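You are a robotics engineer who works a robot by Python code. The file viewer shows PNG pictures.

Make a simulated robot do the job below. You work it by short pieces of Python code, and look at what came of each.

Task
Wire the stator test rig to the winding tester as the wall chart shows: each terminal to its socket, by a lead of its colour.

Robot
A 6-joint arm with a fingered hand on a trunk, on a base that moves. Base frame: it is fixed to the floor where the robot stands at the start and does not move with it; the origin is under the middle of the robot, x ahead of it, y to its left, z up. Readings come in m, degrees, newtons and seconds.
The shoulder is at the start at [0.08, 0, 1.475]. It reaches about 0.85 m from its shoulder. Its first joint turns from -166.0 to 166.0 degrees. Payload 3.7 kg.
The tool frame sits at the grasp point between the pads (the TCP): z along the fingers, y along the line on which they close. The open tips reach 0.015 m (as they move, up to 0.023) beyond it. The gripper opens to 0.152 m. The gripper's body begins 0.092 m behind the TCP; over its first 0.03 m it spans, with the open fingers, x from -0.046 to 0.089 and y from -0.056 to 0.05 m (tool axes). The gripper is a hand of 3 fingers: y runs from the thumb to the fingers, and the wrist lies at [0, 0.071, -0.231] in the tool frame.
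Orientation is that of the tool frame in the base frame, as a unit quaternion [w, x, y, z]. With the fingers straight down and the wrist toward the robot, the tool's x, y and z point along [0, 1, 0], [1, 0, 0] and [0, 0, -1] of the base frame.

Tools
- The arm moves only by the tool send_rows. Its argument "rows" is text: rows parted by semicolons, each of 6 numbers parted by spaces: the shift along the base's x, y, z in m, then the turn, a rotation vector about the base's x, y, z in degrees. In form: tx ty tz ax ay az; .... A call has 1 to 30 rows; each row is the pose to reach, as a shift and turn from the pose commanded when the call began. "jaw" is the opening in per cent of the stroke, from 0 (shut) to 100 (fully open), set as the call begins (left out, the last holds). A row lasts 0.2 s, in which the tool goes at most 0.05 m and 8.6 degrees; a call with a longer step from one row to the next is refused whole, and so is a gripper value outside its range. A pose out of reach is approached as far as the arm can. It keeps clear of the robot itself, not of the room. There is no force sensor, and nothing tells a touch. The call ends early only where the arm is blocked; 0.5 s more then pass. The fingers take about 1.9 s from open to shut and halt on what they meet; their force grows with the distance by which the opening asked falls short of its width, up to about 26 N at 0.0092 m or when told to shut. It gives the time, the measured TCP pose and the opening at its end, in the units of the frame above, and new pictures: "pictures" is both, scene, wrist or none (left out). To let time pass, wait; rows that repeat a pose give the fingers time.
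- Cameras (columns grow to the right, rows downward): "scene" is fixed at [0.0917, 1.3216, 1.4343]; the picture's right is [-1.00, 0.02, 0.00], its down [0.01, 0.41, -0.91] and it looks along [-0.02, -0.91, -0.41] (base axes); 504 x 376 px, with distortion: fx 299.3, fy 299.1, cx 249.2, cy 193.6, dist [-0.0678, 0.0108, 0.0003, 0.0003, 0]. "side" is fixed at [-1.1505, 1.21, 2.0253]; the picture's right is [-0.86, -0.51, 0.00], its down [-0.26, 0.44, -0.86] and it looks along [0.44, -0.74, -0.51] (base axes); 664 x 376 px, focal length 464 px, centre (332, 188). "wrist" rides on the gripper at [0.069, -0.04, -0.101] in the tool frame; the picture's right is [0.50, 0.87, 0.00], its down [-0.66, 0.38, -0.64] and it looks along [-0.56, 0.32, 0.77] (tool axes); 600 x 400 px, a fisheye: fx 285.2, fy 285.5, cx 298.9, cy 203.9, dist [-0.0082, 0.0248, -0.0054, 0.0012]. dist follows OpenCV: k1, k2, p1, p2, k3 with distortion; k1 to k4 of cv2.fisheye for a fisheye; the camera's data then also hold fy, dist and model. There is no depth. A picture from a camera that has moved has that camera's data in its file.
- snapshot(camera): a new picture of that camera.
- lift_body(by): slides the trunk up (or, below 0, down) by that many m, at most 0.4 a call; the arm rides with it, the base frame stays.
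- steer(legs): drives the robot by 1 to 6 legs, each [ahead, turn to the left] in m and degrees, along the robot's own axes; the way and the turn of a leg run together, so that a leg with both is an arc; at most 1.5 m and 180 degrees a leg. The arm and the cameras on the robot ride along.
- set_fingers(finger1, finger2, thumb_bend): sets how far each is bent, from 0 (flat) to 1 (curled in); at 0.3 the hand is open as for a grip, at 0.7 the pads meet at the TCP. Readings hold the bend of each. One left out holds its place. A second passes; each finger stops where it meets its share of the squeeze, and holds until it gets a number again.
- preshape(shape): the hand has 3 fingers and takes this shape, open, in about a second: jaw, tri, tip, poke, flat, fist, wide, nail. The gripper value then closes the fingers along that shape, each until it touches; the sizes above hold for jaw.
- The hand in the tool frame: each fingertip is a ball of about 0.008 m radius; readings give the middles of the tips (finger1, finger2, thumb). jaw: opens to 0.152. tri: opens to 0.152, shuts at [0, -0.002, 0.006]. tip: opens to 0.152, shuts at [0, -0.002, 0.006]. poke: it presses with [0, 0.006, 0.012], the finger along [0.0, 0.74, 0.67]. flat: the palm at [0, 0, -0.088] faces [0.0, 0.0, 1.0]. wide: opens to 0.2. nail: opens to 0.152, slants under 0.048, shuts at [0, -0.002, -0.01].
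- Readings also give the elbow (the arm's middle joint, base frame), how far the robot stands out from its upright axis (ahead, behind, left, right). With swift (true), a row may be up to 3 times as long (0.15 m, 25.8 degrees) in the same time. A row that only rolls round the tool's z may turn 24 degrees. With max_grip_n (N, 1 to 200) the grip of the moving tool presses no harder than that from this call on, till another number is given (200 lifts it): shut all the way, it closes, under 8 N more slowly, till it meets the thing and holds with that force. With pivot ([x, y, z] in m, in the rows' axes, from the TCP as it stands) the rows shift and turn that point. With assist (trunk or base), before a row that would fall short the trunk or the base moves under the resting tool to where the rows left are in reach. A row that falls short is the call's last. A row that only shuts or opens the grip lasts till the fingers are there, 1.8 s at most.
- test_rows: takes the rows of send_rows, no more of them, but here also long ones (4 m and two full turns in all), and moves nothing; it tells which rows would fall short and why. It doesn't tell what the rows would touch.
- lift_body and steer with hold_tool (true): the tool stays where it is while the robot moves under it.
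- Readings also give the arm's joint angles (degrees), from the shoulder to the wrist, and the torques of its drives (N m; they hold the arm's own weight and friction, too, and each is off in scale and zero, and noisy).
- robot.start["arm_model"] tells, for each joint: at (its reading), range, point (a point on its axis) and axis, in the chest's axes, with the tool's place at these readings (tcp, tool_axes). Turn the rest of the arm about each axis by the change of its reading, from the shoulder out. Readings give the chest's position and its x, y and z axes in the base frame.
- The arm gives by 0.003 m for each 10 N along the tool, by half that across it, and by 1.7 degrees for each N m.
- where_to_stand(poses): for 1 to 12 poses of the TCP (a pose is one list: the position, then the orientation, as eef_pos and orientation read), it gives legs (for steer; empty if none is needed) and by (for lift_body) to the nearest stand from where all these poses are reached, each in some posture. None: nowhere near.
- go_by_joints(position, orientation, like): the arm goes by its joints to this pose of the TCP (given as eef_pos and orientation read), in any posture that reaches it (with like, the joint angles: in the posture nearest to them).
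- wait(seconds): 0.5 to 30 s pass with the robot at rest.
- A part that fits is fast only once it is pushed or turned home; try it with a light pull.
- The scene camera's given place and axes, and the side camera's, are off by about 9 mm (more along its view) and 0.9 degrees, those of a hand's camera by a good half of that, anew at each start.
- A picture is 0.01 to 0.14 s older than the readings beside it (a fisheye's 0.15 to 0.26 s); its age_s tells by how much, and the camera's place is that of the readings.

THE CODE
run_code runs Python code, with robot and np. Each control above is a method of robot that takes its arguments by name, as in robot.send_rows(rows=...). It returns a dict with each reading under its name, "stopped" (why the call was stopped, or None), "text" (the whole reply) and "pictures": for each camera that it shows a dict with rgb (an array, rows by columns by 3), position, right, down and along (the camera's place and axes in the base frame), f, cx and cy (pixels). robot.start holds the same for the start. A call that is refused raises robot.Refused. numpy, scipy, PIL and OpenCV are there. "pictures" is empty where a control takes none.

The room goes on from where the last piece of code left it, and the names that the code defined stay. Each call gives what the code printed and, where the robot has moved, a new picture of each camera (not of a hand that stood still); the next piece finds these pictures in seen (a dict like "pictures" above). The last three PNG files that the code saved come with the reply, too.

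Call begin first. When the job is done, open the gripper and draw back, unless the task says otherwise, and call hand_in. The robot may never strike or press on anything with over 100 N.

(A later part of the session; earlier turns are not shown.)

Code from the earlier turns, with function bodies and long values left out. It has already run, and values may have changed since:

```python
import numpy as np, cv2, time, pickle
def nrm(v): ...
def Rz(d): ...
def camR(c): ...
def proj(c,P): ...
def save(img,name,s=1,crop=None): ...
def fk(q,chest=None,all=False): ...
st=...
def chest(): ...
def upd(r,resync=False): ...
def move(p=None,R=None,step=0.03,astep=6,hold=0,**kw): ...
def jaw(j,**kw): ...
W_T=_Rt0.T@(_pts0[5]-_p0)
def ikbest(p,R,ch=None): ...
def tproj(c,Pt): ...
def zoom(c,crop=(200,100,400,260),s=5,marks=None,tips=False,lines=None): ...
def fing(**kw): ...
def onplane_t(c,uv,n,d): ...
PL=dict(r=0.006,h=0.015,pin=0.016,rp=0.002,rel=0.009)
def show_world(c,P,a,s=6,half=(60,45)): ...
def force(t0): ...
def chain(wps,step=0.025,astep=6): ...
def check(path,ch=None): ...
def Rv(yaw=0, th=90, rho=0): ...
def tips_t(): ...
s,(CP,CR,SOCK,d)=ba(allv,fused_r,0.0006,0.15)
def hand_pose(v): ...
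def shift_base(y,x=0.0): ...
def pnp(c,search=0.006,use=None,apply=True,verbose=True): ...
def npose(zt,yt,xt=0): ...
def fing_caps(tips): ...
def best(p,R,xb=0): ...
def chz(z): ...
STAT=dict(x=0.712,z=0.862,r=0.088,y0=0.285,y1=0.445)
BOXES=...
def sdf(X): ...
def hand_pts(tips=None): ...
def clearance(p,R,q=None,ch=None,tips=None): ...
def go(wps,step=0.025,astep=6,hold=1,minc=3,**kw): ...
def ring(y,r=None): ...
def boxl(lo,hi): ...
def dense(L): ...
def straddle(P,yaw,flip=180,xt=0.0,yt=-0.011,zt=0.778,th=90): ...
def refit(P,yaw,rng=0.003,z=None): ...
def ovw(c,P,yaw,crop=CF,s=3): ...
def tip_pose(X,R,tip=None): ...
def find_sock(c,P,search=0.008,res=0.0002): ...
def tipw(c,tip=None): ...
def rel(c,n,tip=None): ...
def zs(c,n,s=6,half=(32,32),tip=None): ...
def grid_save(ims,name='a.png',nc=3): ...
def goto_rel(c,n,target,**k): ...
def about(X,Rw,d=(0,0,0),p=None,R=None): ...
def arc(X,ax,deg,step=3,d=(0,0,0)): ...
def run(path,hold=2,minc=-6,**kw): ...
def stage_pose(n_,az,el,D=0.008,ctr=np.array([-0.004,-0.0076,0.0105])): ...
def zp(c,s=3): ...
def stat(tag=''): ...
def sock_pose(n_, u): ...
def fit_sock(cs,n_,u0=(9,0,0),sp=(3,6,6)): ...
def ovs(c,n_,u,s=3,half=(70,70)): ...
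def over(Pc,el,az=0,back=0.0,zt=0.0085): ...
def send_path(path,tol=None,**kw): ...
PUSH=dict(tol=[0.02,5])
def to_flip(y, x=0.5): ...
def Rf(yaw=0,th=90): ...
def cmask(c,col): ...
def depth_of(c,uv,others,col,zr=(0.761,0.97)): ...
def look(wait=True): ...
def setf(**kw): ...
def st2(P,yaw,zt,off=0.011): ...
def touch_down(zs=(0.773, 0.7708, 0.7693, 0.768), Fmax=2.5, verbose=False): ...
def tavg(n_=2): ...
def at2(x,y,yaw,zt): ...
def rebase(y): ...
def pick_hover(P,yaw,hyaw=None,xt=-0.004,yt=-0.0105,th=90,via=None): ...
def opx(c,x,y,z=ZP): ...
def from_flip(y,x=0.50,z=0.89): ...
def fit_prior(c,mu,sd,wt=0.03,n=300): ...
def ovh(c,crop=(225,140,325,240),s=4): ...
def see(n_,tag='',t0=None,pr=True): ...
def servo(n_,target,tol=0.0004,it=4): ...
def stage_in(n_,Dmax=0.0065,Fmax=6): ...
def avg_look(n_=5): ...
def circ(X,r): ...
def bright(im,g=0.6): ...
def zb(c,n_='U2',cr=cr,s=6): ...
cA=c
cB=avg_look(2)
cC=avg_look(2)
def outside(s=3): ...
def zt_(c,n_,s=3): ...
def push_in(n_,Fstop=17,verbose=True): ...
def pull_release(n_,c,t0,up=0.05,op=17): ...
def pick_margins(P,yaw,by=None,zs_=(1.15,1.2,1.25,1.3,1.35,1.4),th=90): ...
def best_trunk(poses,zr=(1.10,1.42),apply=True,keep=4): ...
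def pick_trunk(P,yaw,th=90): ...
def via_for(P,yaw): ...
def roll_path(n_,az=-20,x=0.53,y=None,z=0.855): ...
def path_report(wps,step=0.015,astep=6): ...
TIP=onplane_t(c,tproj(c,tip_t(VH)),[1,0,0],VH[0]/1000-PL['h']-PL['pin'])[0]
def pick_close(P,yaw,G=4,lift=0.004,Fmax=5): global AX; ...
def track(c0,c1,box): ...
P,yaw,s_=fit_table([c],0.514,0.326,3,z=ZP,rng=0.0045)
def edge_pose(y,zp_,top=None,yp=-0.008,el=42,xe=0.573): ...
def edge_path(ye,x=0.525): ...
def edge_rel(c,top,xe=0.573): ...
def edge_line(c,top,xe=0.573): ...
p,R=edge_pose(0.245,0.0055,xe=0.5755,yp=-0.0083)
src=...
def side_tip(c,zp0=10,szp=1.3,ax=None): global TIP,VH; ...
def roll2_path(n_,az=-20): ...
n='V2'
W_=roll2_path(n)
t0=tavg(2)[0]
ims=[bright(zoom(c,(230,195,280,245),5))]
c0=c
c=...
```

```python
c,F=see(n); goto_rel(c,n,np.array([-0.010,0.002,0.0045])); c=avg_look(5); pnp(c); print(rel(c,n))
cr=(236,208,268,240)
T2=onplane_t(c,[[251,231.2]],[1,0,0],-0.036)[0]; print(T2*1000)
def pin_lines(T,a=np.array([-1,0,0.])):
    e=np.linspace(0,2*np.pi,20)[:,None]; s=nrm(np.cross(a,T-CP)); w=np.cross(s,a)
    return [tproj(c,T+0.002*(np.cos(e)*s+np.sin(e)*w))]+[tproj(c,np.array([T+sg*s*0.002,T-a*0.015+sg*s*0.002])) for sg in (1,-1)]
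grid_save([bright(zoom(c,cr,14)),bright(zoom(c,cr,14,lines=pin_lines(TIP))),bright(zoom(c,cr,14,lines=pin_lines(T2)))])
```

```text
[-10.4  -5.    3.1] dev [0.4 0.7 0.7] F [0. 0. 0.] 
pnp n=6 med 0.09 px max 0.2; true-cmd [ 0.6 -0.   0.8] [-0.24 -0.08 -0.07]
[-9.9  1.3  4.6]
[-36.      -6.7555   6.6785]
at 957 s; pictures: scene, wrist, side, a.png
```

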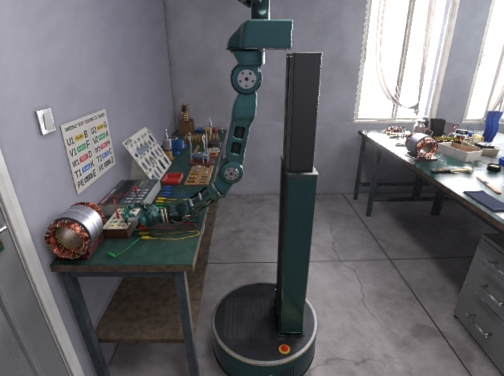

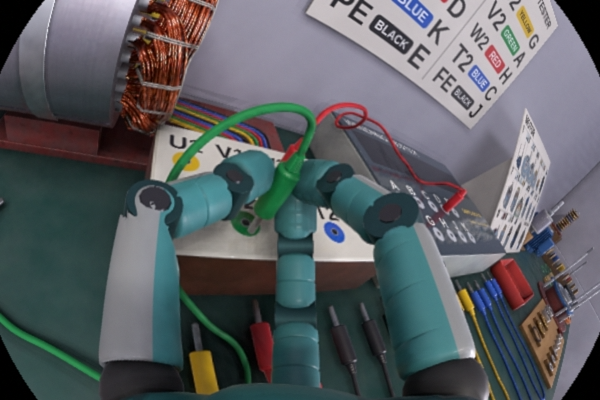

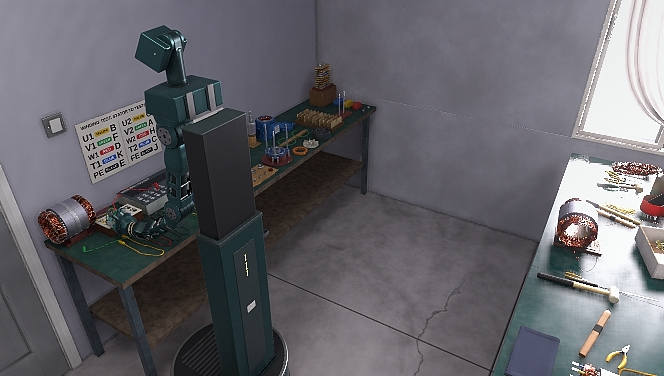

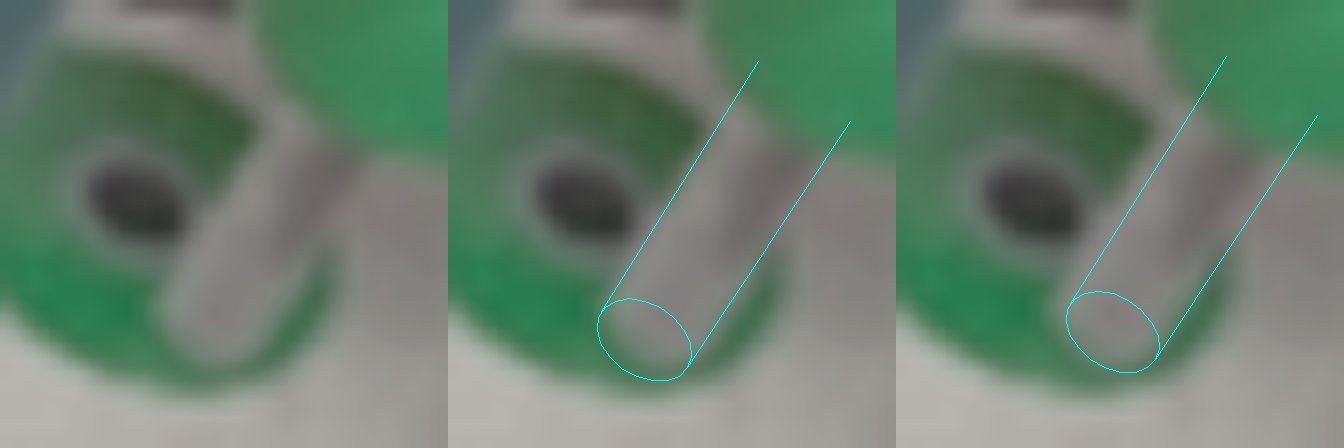

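```python
TIP=onplane_t(c,[[250.7,231.0]],[1,0,0],-0.036)[0]; print(TIP*1000)
src='''
def zq(c,n_,s=6):
    uv=tproj(c,TIP)[0]; x0,y0=int(uv[0]-22),int(uv[1]-32)
    return bright(zoom(c,(x0,y0,x0+50,y0+50),s,marks=[proj(c,SOCK[n_])[0]]),0.7)
def stage_in(n_,Dmax=0.0075,Fmax=7.5):
    c=servo(n_,[0,0,0.0018],tol=0.0004); ims=[zq(c,n_)]; t0=tavg(2)[0]; c0=c
    for k in range(10):
        r_=rel(c,n_)/1000; g=0.6 if r_[2]>-0.001 else 0
        move(st.p+[-r_[0]*g,-r_[1]*g,-0.002],hold=1,**PUSH); c,F=see(n_,'dn',t0); d=-rel(c,n_)[2]/1000
        if k in (1,3): ims.append(zq(c,n_))
        if F[2]>Fmax or d>Dmax or (d<0.002 and F[2]>4.5): break
    ims.append(zq(c,n_)); print(tips_t(),'slip',track(c0,c,(258,185,285,212))); return c,ims,d
'''
open('/workdir/runs/start0/h44.py','w').write(src); exec(src)
c,ims,d=stage_in(n); grid_save(ims,nc=4)
```

```text
[-36.      -6.9446   6.7383]
servo 3 [ 0.1 -0.2  1.6]
dn [ 0.  -0.1 -0.3] dev [1.1 0.3 1. ] F [0.  0.2 0.2] 
dn [-0.1 -0.1 -2.5] dev [0.9 0.2 0.7] F [ 0.5  0.2 -0.6] 
dn [-0.7 -0.2 -4.2] dev [0.4 0.2 1. ] F [0.6 0.1 0.7] 
dn [-0.4 -0.9 -5.5] dev [ 0.6 -0.6  1.7] F [-1.6 -0.9  3.5] 
dn [-0.3 -0.8 -5.6] dev [ 0.6 -0.4  3.6] F [-1.7 -0.5  5.8] 
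dn [-0.5 -1.  -6.2] dev [ 0.3 -0.5  5. ] F [-4.  -1.6 10.3] 
[[6.2, 3.4, 6.7], [-4.7, 3.0, 7.4], [-0.4, -20.0, 6.4]] slip (-0.125, -0.125, 0.99)
at 969 s; pictures: scene, wrist, side, a.png
```

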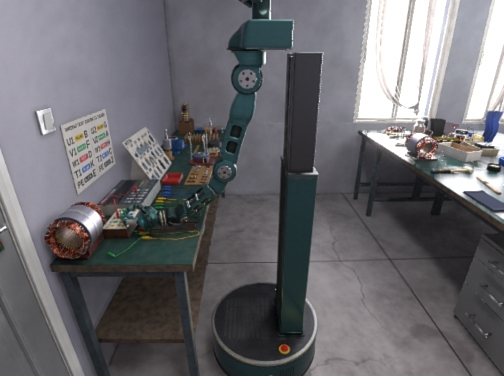

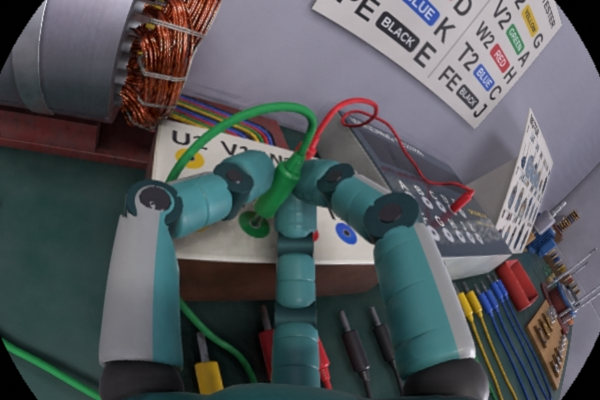

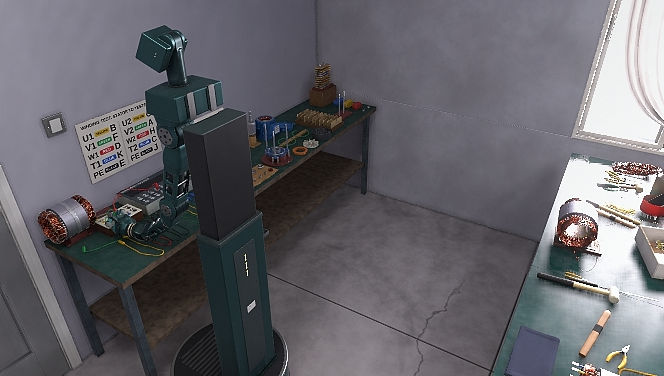

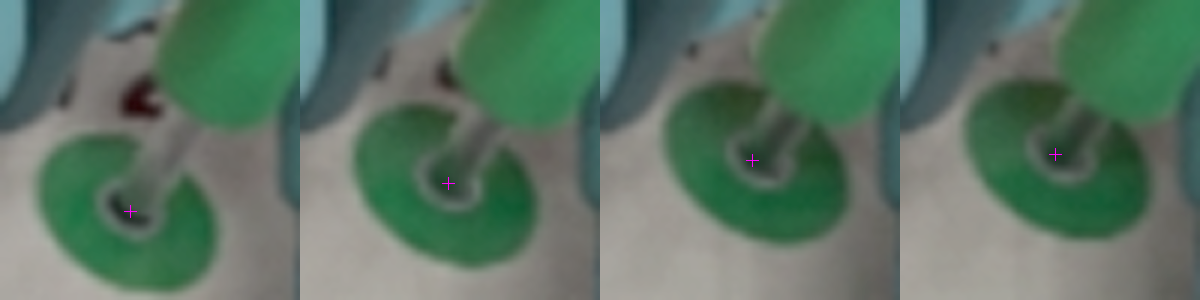

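```python
src='''
def release_side(c):
    dev=max(0,(c['fp']-c['cp'])[2]-0.001); move(st.p+[0,0,dev],hold=1,**PUSH)
    fing(thumb_bend=0.595)
    move(st.p+st.R@[0.002,0.0015,-0.004],step=0.003); move(st.p+st.R@[0.004,0,-0.005],step=0.004,hold=1)
    setf(finger1=0.60,finger2=0.61,thumb_bend=0.595)
def swing_up(n_,d,az0=-20,az1=-30,el1=88):
    cs=[look()]; pnp(cs[0],verbose=False); Pc,a=sock_pose(n_,(d*1000,0,0))
    go([over(Pc,22,az0,0.008),over(Pc,45,0.7*az0+0.3*az1,0.010)],step=0.01,astep=5,minc=-2); cs.append(look()); pnp(cs[1],verbose=False)
    u,s_=fit_sock(cs,n_,u0=(d*1000,0,0),sp=(1.5,4,4)); print('standing',u.round(1),'score %.2f'%s_)
    Pc,a=sock_pose(n_,u)
    go([over(Pc,68,0.3*az0+0.7*az1,0.010),over(Pc,el1,az1,0.008)],step=0.01,astep=5,minc=-2); c=look(); pnp(c)
    return c,u,[ovs(x,n_,u) for x in cs+[c]]
'''
open('/workdir/runs/start0/h45.py','w').write(src); exec(src)
release_side(c); c,u,ims=swing_up(n,d); grid_save(ims)
```

```text
Traceback (most recent call last):
  File "code152", line 16, in <module>
    release_side(c); c,u,ims=swing_up(n,d); grid_save(ims)
                             ~~~~~~~~^^^^^
RuntimeError: path margin 20 jump 30
at 975 s; pictures: scene, wrist, side
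```

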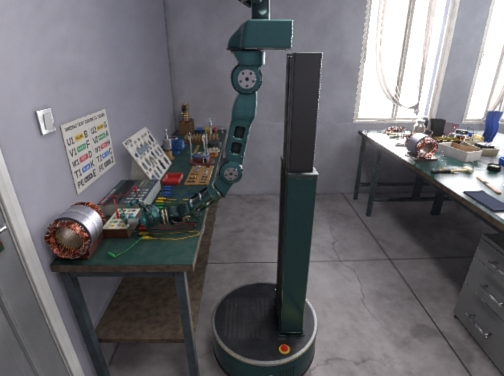

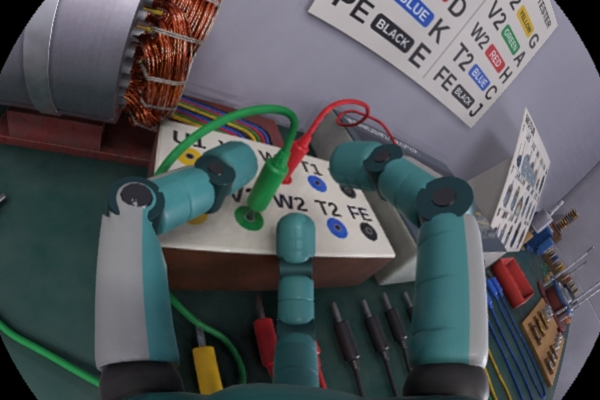

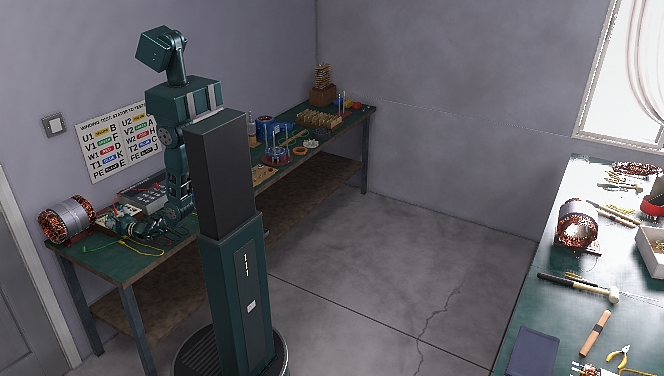

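```python
src='''
def go_best(cands,**kw):
    sc=[]
    for w in cands:
        m,j=check(chain(w,kw.get('step',0.025),kw.get('astep',6))); sc.append(min(m,20)-1.0*max(j,10)-100*(m<3 or j>25))
    return go(cands[int(np.argmax(sc))],**kw)
def swing_up(n_,d,az1=-30,el1=88):
    cs=[look()]; pnp(cs[0],verbose=False); Pc,a=sock_pose(n_,(d*1000,0,0))
    go_best([[over(Pc,12,(a0-20)/2,0.008),over(Pc,25,a0,0.008),over(Pc,45,a0,0.010)] for a0 in (-20,-10,0,10)],step=0.01,astep=4,minc=-2); cs.append(look()); pnp(cs[1],verbose=False)
    u,s_=fit_sock(cs,n_,u0=(d*1000,0,0),sp=(1.5,4,4)); print('standing',u.round(1),'score %.2f'%s_)
    Pc,a=sock_pose(n_,u)
    go_best([[over(Pc,68,a0,0.010),over(Pc,el1,az1,0.008)] for a0 in (az1,az1/2,0)],step=0.01,astep=5,minc=-2); c=look(); pnp(c)
    return c,u,[ovs(x,n_,u) for x in cs+[c]]
def ins_trunk(ns,az,extra=()):
    R=Rv(az,90); T=np.array([0,0,0.039])
    return best_trunk([(tip_pose(SOCK[k]+[0,0,dz],R,T),R) for k in ns for dz in (0.03,-0.032)]+[(st.p,st.R)]+list(extra))
'''
open('/workdir/runs/start0/h46.py','w').write(src); exec(src)
ins_trunk(['V1','V2'],-30)
c,u,ims=swing_up(n,d); grid_save(ims)
```

```text
trunk 1.32 margin 25 (now 1.37: -99)
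standing [ 4.8 -1.5  4.3] score 2.95
pnp n=9 med 0.05 px max 0.1; true-cmd [ 0.6 -1.2 -1.6] [ 0.1  -0.07 -0.18]
at 987 s; pictures: scene, wrist, side, a.png
```

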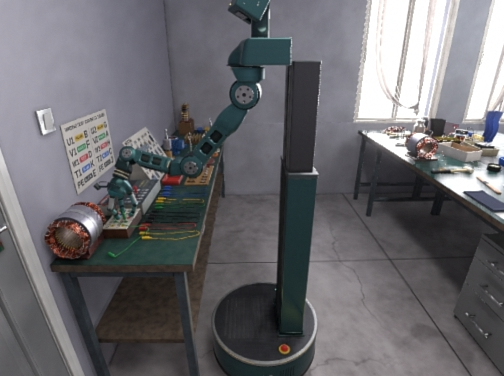

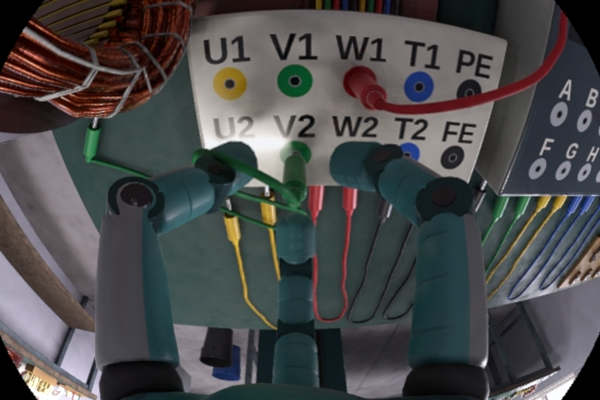

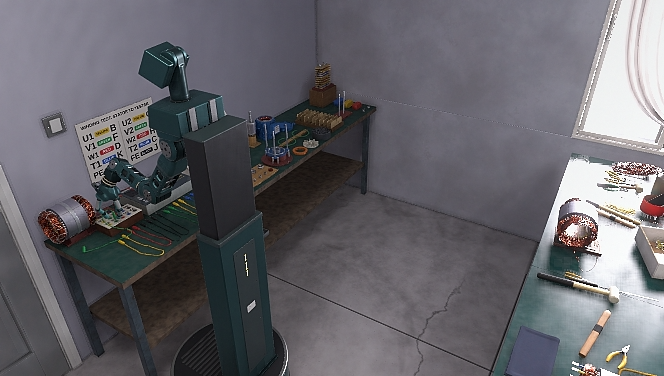

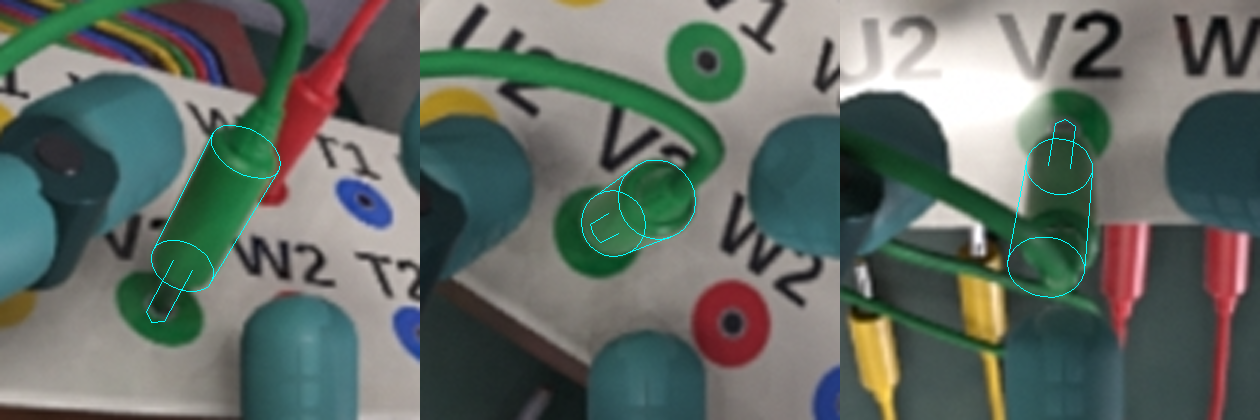

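```python
src='''
def regrip(n_,c,d=5,az=-30,G=8):
    global TIP
    Pu,_=sock_pose(n_,(d,0,0)); dev=c['fp']-c['cp']; p,R=over(Pu,90,az,0.0)
    move(p-dev,R,step=0.005,hold=1); jaw(16,max_grip_n=G)
    c=look(); pnp(c,verbose=False); e=p-c['fp']+R@[0,0,0]
    if np.abs(e).max()>0.0007: move(st.p+e,hold=1)
    jaw(0,max_grip_n=G); upd(robot.wait(seconds=0.5)); c=look(); pnp(c)
    TIP=c['fR'].T@(SOCK[n_]-[0,0,d/1000+0.0007]-c['fp']); print('TIP',(TIP*1000).round(1),tproj(c,TIP)[0].round(1),tips_t())
    return c
def lift_out(n_,h=0.016):
    t0=tavg(2)[0]; move(st.p+[0,0,0.006],step=0.002,hold=1,**PUSH); c,F=see(n_,'lift',t0)
    move(st.p+[0,0,h-0.006],step=0.003,hold=1,**PUSH); c,F=see(n_,'lift',t0); return c
def pinz(c,n_=None,s=8):
    uv=tproj(c,TIP)[0]; x0,y0=int(uv[0]-20),int(uv[1]-20)
    e=np.linspace(0,2*np.pi,20)[:,None]; a=nrm(TIP-[0,0,0.006]); s1=nrm(np.cross(a,TIP-CP)); w=np.cross(s1,a)
    L=[tproj(c,TIP+0.002*(np.cos(e)*s1+np.sin(e)*w))]
    return bright(zoom(c,(x0,y0,x0+40,y0+45),s,lines=L,marks=None if n_ is None else proj(c,SOCK[n_])),0.7)
'''
open('/workdir/runs/start0/h47.py','w').write(src); exec(src)
c=regrip(n,c); ims=[pinz(c,n)]; c=lift_out(n); ims.append(pinz(c,n))
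n='V1'; R=Rv(-30,90); p=tip_pose(SOCK[n]+[0,0,0.008],R); print(clearance(p,R),clearance(p-[0,0,0.027],R),[clearance(tip_pose(SOCK[n]+[0,0,-0.019],Rv(a,90)),Rv(a,90)) for a in (-45,-60,-90)])
grid_save(ims); save(outside(),'b.png')
```

```text
pnp n=8 med 0.06 px max 0.1; true-cmd [ 0.4 -1.2 -2.7] [ 0.3  -0.01 -0.16]
TIP [ 0.2  0.2 41.1] [294.7 154.2] [[11.8, 7.0, 6.3], [-8.8, 4.8, 4.9], [0.0, -11.8, 6.5]]
lift [ 0.6 -0.2  0.8] dev [ 1.  -1.3 -2.3] F [-0.1 -0.3  1.2] 
lift [ 0.4 -0.1 11. ] dev [ 0.8 -1.3 -2. ] F [0.2 0.2 0.2] 
(10.2, 'kn2', 'stator') (10.2, 'kn2', 'stator') [(17.4, 'kn2', 'stator'), (22.9, 'palm', 'stator'), (17.2, 'kn1', 'stator')]
at 996 s; pictures: scene, wrist, side, a.png, b.png
```

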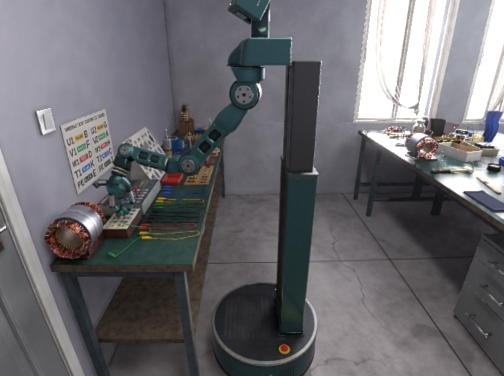

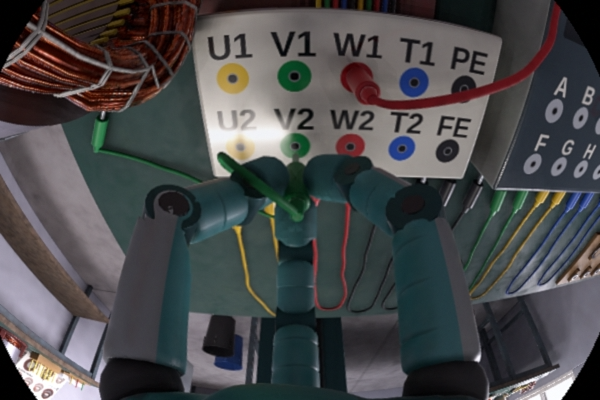

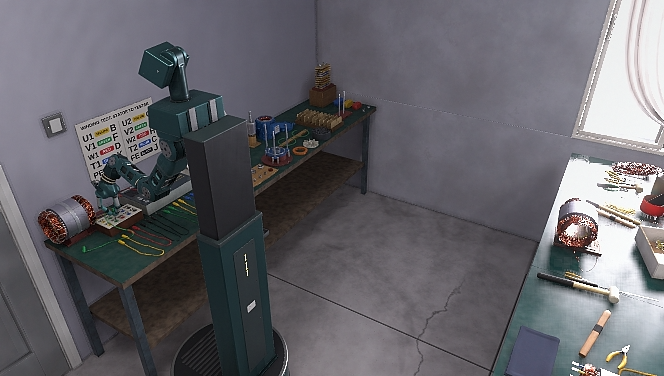

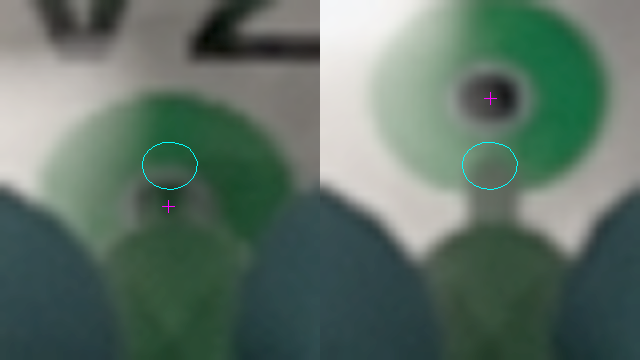

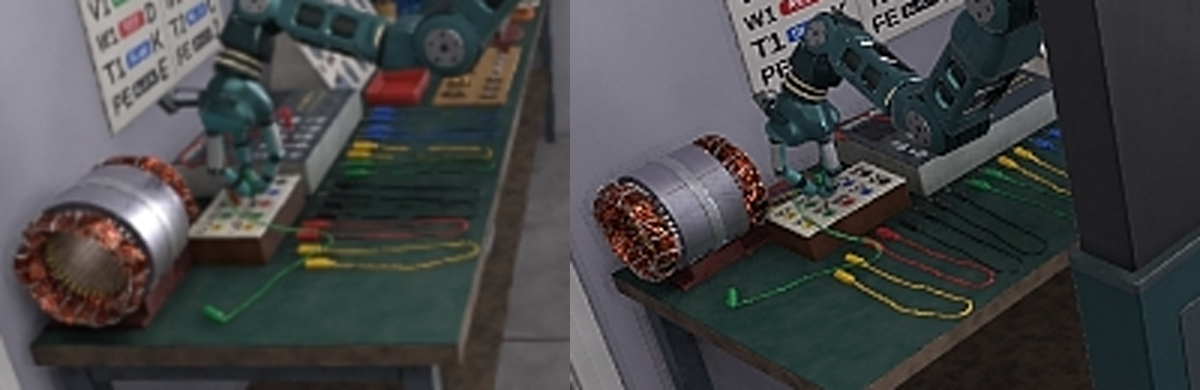

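```python
src='''
def goto_sock(n_,az,h=0.008,via=(),G=16):
    R=Rv(az,90); go(list(via)+[(tip_pose(SOCK[n_]+[0,0,h],R),R)],step=0.012,astep=5,minc=0)
    jaw(0,max_grip_n=G); c,F=see(n_,'above'); return c
def pull_release(n_,c,t0,op=15):
    dev=(c['fp']-c['cp'])[2]; z_home=c['fp'][2]
    move(st.p+[0,0,dev+0.0055],step=0.005,hold=2,**PUSH); c,F=see(n_,'pull',t0)
    ok=F[2]<-2.5 and c['fp'][2]-z_home<0.0035
    move(st.p+[0,0,-0.0125],step=0.004,hold=1,**PUSH); c,F=see(n_,'reseat',t0)
    move(st.p+[0,0,max(0,(c['fp']-c['cp'])[2]-0.0005)],step=0.004,hold=1,**PUSH)
    jaw(op); jaw(op); print(tips_t()); c=look(); ims=[zp(c)]
    move(st.p+[0,0,0.03],step=0.01,hold=1); c=look(); ims.append(zp(c))
    print('PULL OK' if ok else 'PULL DOUBTFUL'); return c,ims
'''
open('/workdir/runs/start0/h48.py','w').write(src); exec(src)
TIP=onplane_t(c,[[295.1,154.3]],[0,0,1],0.041)[0]
c=goto_sock(n,-32); ims=[pinz(c,n,7)]; c=servo(n,[0,0,0.002]); ims.append(pinz(c,n,7))
c,im2,t0,ok=push_in(n); grid_save(ims); save(np.hstack(im2),'b.png')
```

```text
above [ 0.6 -1.6  5.6] dev [ 0.4 -1.8 -2.4] F [0. 0. 0.] 
servo 3 [-0.7  0.   1.1]
start [-0.7 -0.1  1.2] dev [ 0.3 -1.6 -2.8] F [-0.1 -0.3  0.2] 
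enter [ 0.6 -0.3 -0.8] dev [ 1.1 -2.  -2.3] F [ 0.1 -0.3 -1. ] 
enter [-0.4  0.3 -2.4] dev [ 0.4 -1.6 -1.4] F [ 0.3 -1.3  0.9] 
enter [-0.5  0.  -5.3] dev [ 0.  -1.7 -1.8] F [ 0.3 -1.   0.4] 
push [ 0.2 -0.  -7.2] dev [ 0.7 -1.7  0.3] F [0.6 0.3 3.7] 
push [ -0.    0.1 -10.6] dev [ 0.5 -1.6  0.9] F [-0.6 -0.   5.4] 
push [  0.3   0.2 -11.5] dev [ 0.7 -1.6  4. ] F [-1.8 -0.4  9.7] 
push [  0.1   0.3 -13. ] dev [ 0.4 -1.5  5. ] F [-2.6 -0.1 10.6] 
push [  0.3   0.4 -13.4] dev [ 0.6 -1.4  7.1] F [-5.2 -0.1 15.8] 
push [  0.3   0.4 -13.8] dev [ 0.5 -1.3  9.2] F [-4.9 -0.4 18.8] 
[[10.8, 6.8, 4.9], [-8.0, 4.5, 5.7], [0.2, -11.2, 6.2]]
at 1015 s; pictures: scene, wrist, side, a.png, b.png
```

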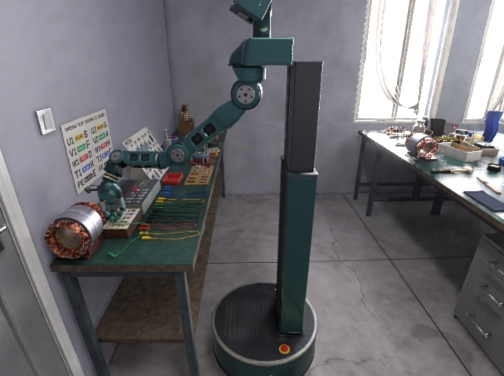

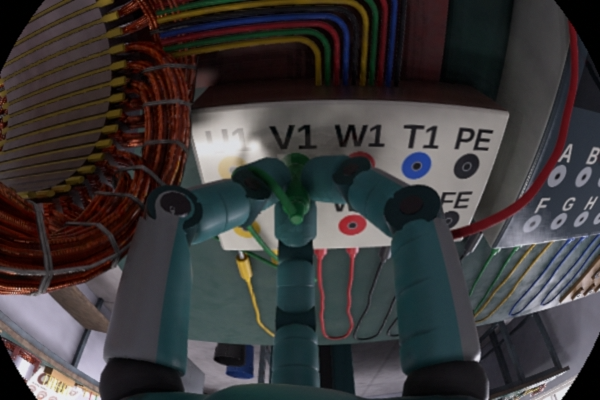

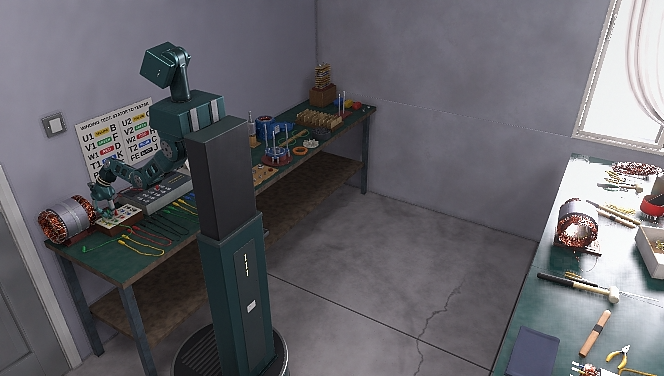

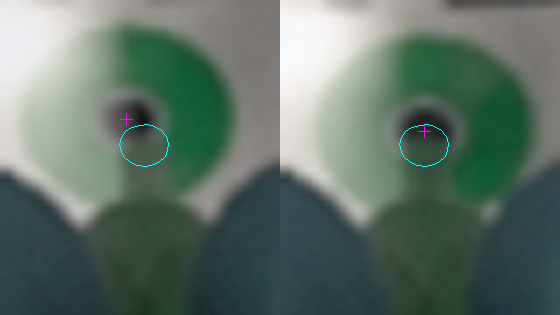

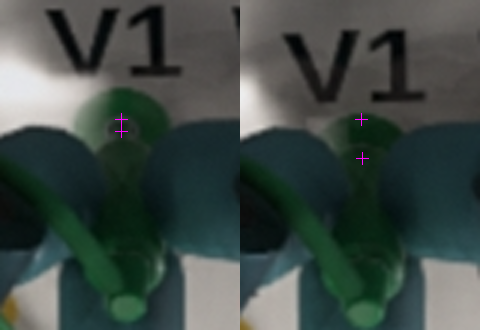

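```python
cS=c; move(st.p+[0,0,0.0105],step=0.004,hold=2,**PUSH); c,F=see(n,'eased',t0); print(st.r['joint angles'],STAT)
def ringo(y,r,x=None,z=None):
    e=np.linspace(0,2*np.pi,60); return np.c_[(x or STAT['x'])+r*np.cos(e),np.full(60,y),(z or STAT['z'])+r*np.sin(e)]
ims=[]
for cx in (cS,cC,cB,cA):
    im=bright(cx['rgb'],0.7).copy()
    for y,r,col in ((0.285,0.088,(0,255,255)),(0.285,0.06,(255,255,0)),(0.275,0.07,(255,0,255))):
        X=ringo(y,r); ok=(X-cx['position'])@camR(cx)[:,2]>-0.02
        for u_ in proj(cx,X[ok]): cv2.circle(im,(int(u_[0]),int(u_[1])),1,col,-1)
    ims.append(cv2.resize(im[:300,:360],None,fx=1.7,fy=1.7,interpolation=cv2.INTER_CUBIC))
grid_save(ims,nc=2)
```

```text
eased [ -0.6   0.3 -12.6] dev [-0.  -1.4 -0.1] F [-1.  -0.4  2.9] 
[5.4, 43.3, 0.0, 48.3, 37.0, -74.5, 111.7] {'x': 0.725, 'z': 0.858, 'r': 0.088, 'y0': 0.285, 'y1': 0.455}
at 1017 s; pictures: scene, wrist, side, a.png
```

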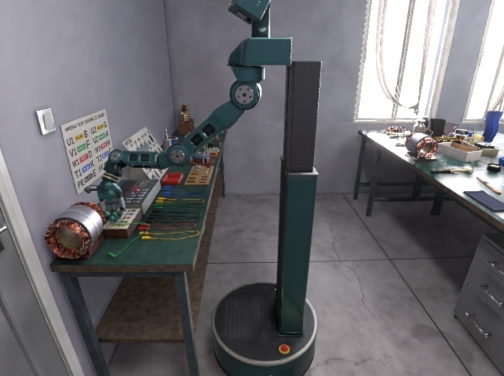

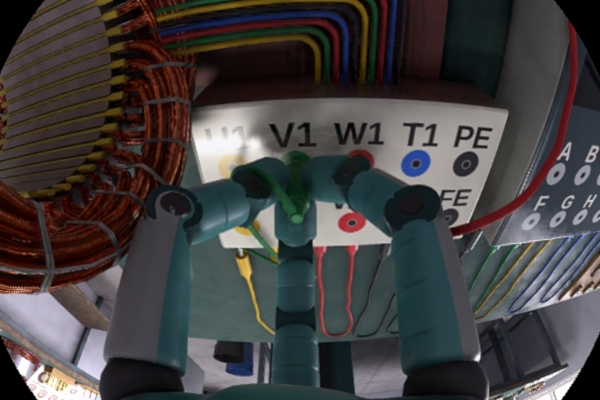

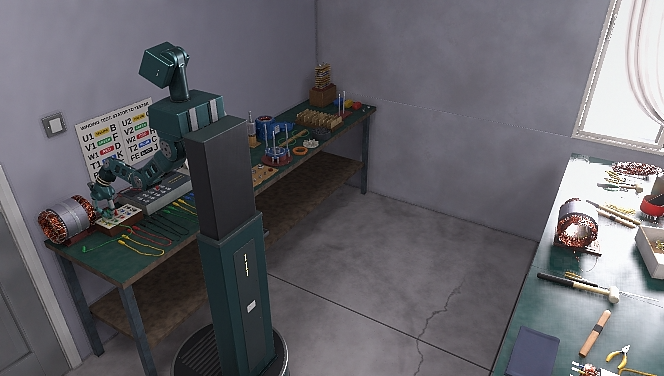

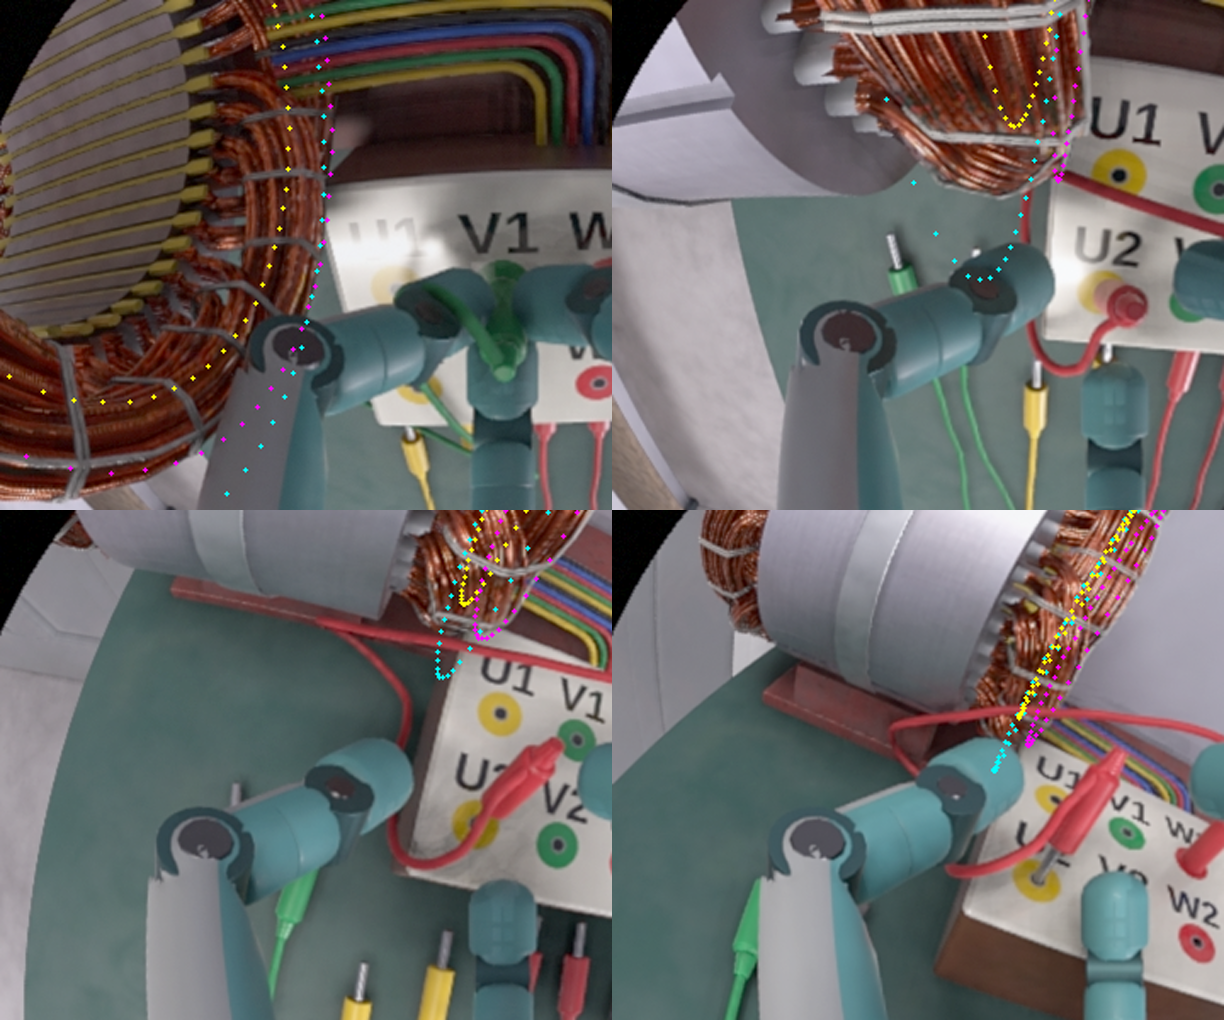

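```python
src='''
HOME={'W1','D'}
def cyl_y(X,r,y0,y1,rr=0.0):
    q=np.c_[np.hypot(X[:,0]-STAT['x'],X[:,2]-STAT['z'])-r+rr,np.maximum(y0-X[:,1],X[:,1]-y1)+rr]
    return np.linalg.norm(np.maximum(q,0),axis=1)+np.minimum(q.max(1),0)-rr
def sdf(X):
    X=np.atleast_2d(X); D=[]
    for lo,hi in BOXES:
        q=np.maximum(np.array(lo)-X,X-np.array(hi)); D.append(np.linalg.norm(np.maximum(q,0),axis=1)+np.minimum(q.max(1),0))
    D.append(np.minimum(cyl_y(X,0.075,0.268,0.46,0.004),cyl_y(X,0.086,0.305,0.43)))
    d=np.full(len(X),1.0)
    for k in HOME:
        h=np.hypot(X[:,0]-SOCK[k][0],X[:,1]-SOCK[k][1])
        for r,t in ((0.006,0.029),(0.0035,0.039)):
            q=np.c_[h-r,X[:,2]-SOCK[k][2]-t]; d=np.minimum(d,np.linalg.norm(np.maximum(q,0),axis=1)+np.minimum(q.max(1),0))
    D.append(d); return np.array(D).T
def hand_pts(tips=None):
    tips=np.array(st.r['fingertips']) if tips is None else tips
    P=[];r=[];nm=[]
    for k,t in enumerate(tips):
        rad=np.array([[.866,.5,0],[-.866,.5,0],[0,-1,0]][k]); d=t@rad
        j=t+rad*(0.011-0.08*(d-0.012))+[0,0,-0.022]; kn=rad*(0.0454+0.45*(d-0.012))+[0,0,-0.0425]; b=rad*0.04+[0,0,-0.095]
        for X,rr,n in (((t+j)/2,0.009,'dist'),(j,0.0105,'dj'),((2*j+kn)/3,0.011,'mid'),((j+2*kn)/3,0.0115,'mid'),(kn,0.0125,'kn'),((2*kn+b)/3,0.013,'prox'),((kn+2*b)/3,0.013,'prox'),(b+[0,0,-0.005],0.015,'root')): P.append(X); r.append(rr); nm.append(n+str(k))
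    for X,rr,n in (([0,0,-0.125],0.05,'palm'),(CP,0.02,'cam'),([0,0.026,-0.177],0.048,'flange'),(W_T,0.052,'wrist')): P.append(X); r.append(rr); nm.append(n)
    return np.array(P,float),np.array(r),nm
def clearance(p,R,q=None,ch=None,tips=None):
    P,r,nm=hand_pts(tips); X=p+P@R.T
    if q is not None:
        _,_,pts=fk(q,ch or chest(),True)
        X=np.vstack([X,pts[3],pts[4],(pts[4]+pts[5])/2]); r=np.r_[r,0.06,0.05,0.045]; nm=nm+['elbow','fore','fore']
    D=sdf(X)-r[:,None]; i,j=np.unravel_index(np.argmin(D),D.shape)
    return round(float(D[i,j])*1000,1),nm[i],['box','tester','table','wall','plate','stand','poster','stator','plug'][j]
BOXES[0]=((0.5755,0.101,0.76),(0.680,0.279,0.810))
CT=np.array([[10.4,6,5.7],[-10.4,6,5.7],[0,-12,5.7]])/1000
def scan_az(n_,azs=range(-100,50,10),el=90,ch=None,dz=-0.0185):
    o=[]
    for az in azs:
        R=Rv(az,el); p=SOCK[n_]+[0,0,0.0345+dz]-R@[0,0,0.006]; o.append((az,round(min(ikbest(p+[0,0,k],R,ch)[1] for k in (0.04,0,-0.012))),clearance(p,R,tips=CT)))
    return o
'''
open('/workdir/runs/start0/h49.py','w').write(src); exec(src)
print(clearance(cS['fp'],cS['fR']))
print(clearance(cC['fp'],cC['fR'],tips=cC['tips']))
for x in scan_az('V1',range(-95,-10,5)): print(x)
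```

```text
(-7.4, 'kn2', 'stator')
(8.4, 'mid2', 'stator')
(-95, -1, (6.0, 'dj0', 'plug'))
(-90, -7, (4.1, 'dj0', 'plug'))
(-85, -3, (2.3, 'dj0', 'plug'))
(-80, 3, (0.4, 'mid0', 'plug'))
(-75, 9, (-1.3, 'mid0', 'plug'))
(-70, 15, (-2.4, 'mid0', 'plug'))
(-65, 21, (-2.9, 'mid0', 'plug'))
(-60, 26, (-3.0, 'dj0', 'plug'))
(-55, 32, (-2.9, 'mid0', 'plug'))
(-50, 37, (-2.4, 'mid0', 'plug'))
(-45, 39, (-1.2, 'mid0', 'plug'))
(-40, 38, (-3.6, 'kn2', 'stator'))
(-35, 36, (-6.0, 'kn2', 'stator'))
(-30, 34, (-8.1, 'kn2', 'stator'))
(-25, 32, (-9.9, 'kn2', 'stator'))
(-20, 26, (-11.5, 'kn2', 'stator'))
(-15, -99, (-12.5, 'kn2', 'stator'))
at 1017 s; pictures: none, as the robot has not moved
```

```python
run(arc(SOCK[n],[0,0,1],-13,step=3),minc=-9,**PUSH); c,F=see(n,'turned',t0)
for k in range(7):
    move(st.p+[0,0,-0.0025],step=0.002,hold=1,**PUSH); c,F=see(n,'push',t0)
    if F[2]>17: break
print(tips_t())
```

```text
turned [  0.1   1.1 -12.9] dev [ 0.3 -0.6 -0.4] F [-3.   0.7  5.9] 
push [  0.2   1.  -13. ] dev [ 0.3 -0.7  2. ] F [-3.6  0.9  7.6] 
push [  0.3   0.9 -13.3] dev [ 0.3 -0.7  4.2] F [-3.9  1.  10.9] 
push [  0.5   0.9 -13.5] dev [ 0.4 -0.7  6.5] F [-3.9  0.9 16.1] 
push [  0.6   0.8 -13.8] dev [ 0.5 -0.7  8.7] F [-4.7  1.1 19.3] 
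[[10.8, 6.8, 4.9], [-8.0, 4.5, 5.7], [0.6, -10.7, 5.9]]
at 1024 s; pictures: scene, wrist, side
```

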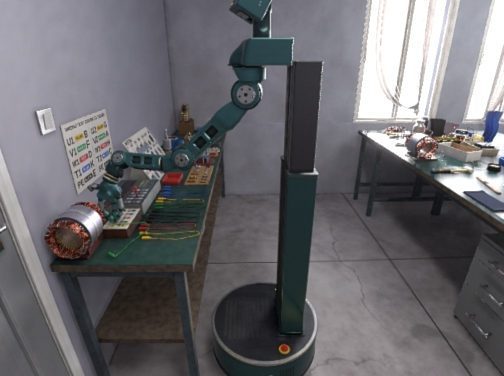

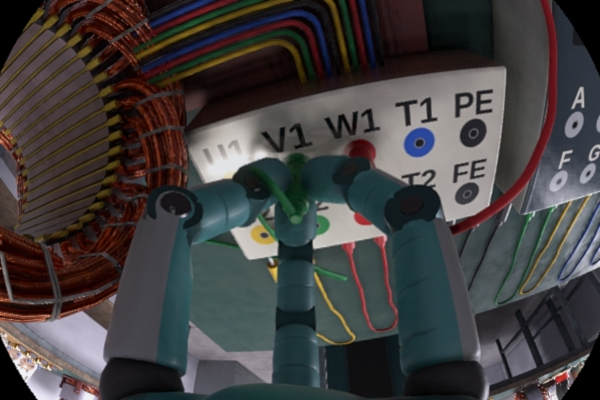

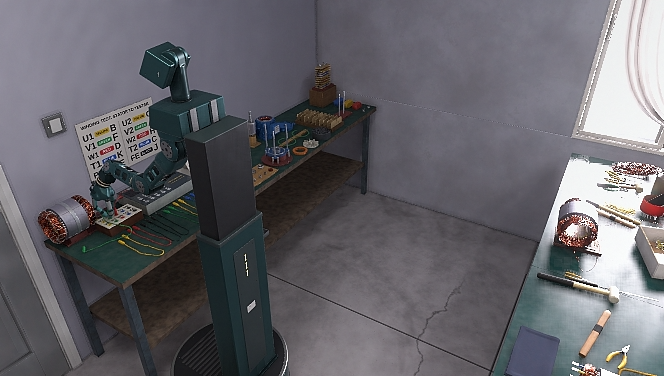

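```python
move(st.p+[0,0,0.0105],step=0.004,hold=1,**PUSH); jaw(14); jaw(14); c=look(); pnp(c); cs=[c]
move(st.p+[0,0,0.03],step=0.008,hold=1); c=look(); pnp(c); cs.append(c); a1=outside()
jaw(40); go([([0.60,0.205,0.90],Rv(-40,65)),([0.565,0.20,0.875],Rv(-15,25))],step=0.015,astep=5); c=avg_look(3); pnp(c); cs.append(c)
u,s_=fit_sock(cs[1:],n,u0=(15,0,0),sp=(3,2,2)); print(u,s_); grid_save([ovs(x,n,u,s=5,half=(45,45)) for x in cs]); save(np.vstack([a1,outside()]),'b.png')
```

```text
pnp n=5 med 0.05 px max 0.1; true-cmd [ 1.1  1.1 -0.9] [ 0.16 -0.41  0.18]
pnp n=6 med 0.06 px max 0.1; true-cmd [ 0.5 -0.9 -2.8] [ 0.19 -0.32 -0.02]
Traceback (most recent call last):
  File "code159", line 3, in <module>
    jaw(40); go([([0.60,0.205,0.90],Rv(-40,65)),([0.565,0.20,0.875],Rv(-15,25))],step=0.015,astep=5); c=avg_look(3); pnp(c); cs.append(c)
             ~~^^^^^^^^^^^^^^^^^^^^^^^^^^^^^^^^^^^^^^^^^^^^^^^^^^^^^^^^^^^^^^^^^^^^^^^^^^^^^^^^^^^^^
RuntimeError: clearance (-7.3, 'kn2', 'stator')
at 1030 s; pictures: scene, wrist, side
```

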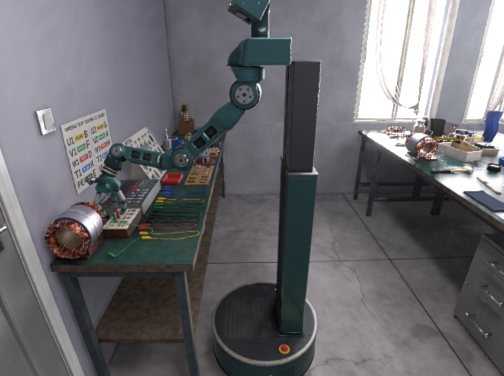

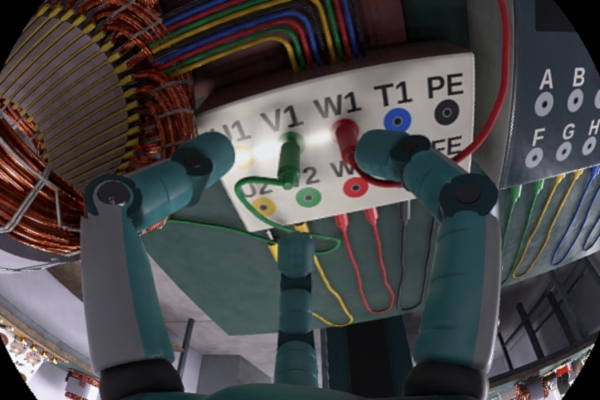

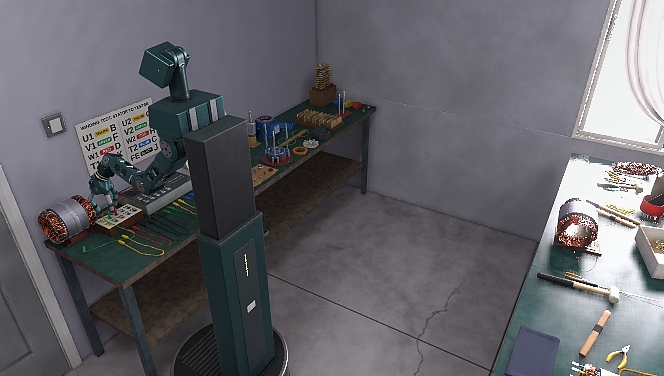

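```python
jaw(18); go([([0.625,0.21,0.895],Rv(-45,80)),([0.60,0.205,0.90],Rv(-40,65)),([0.565,0.20,0.88],Rv(-10,25))],step=0.015,astep=5,minc=-3); jaw(50); c=avg_look(3); pnp(c); cs.append(c)
u,s_=fit_sock(cs[1:],n,u0=(15,0,0),sp=(3,2,2)); print(u,s_); uw,s_=fit_sock(cs[2:],'W1',u0=(17,0,0),sp=(2,1,1)); print(uw,s_)
grid_save([ovs(x,n,u,s=5,half=(45,45)) for x in cs]); save(bright(show_world(c,*sock_pose(n,u),s=8,half=(60,45)),0.8),'b.png')
```

```text
pnp n=7 med 0.06 px max 0.1; true-cmd [ 0.4 -2.  -2.2] [ 0.06  0.1  -0.15]
[11.0433  4.2419 -0.7176] 3.2316112959974546
[21.6661  7.977  -4.4912] 3.3740509651634247
at 1037 s; pictures: scene, wrist, side, a.png, b.png
```

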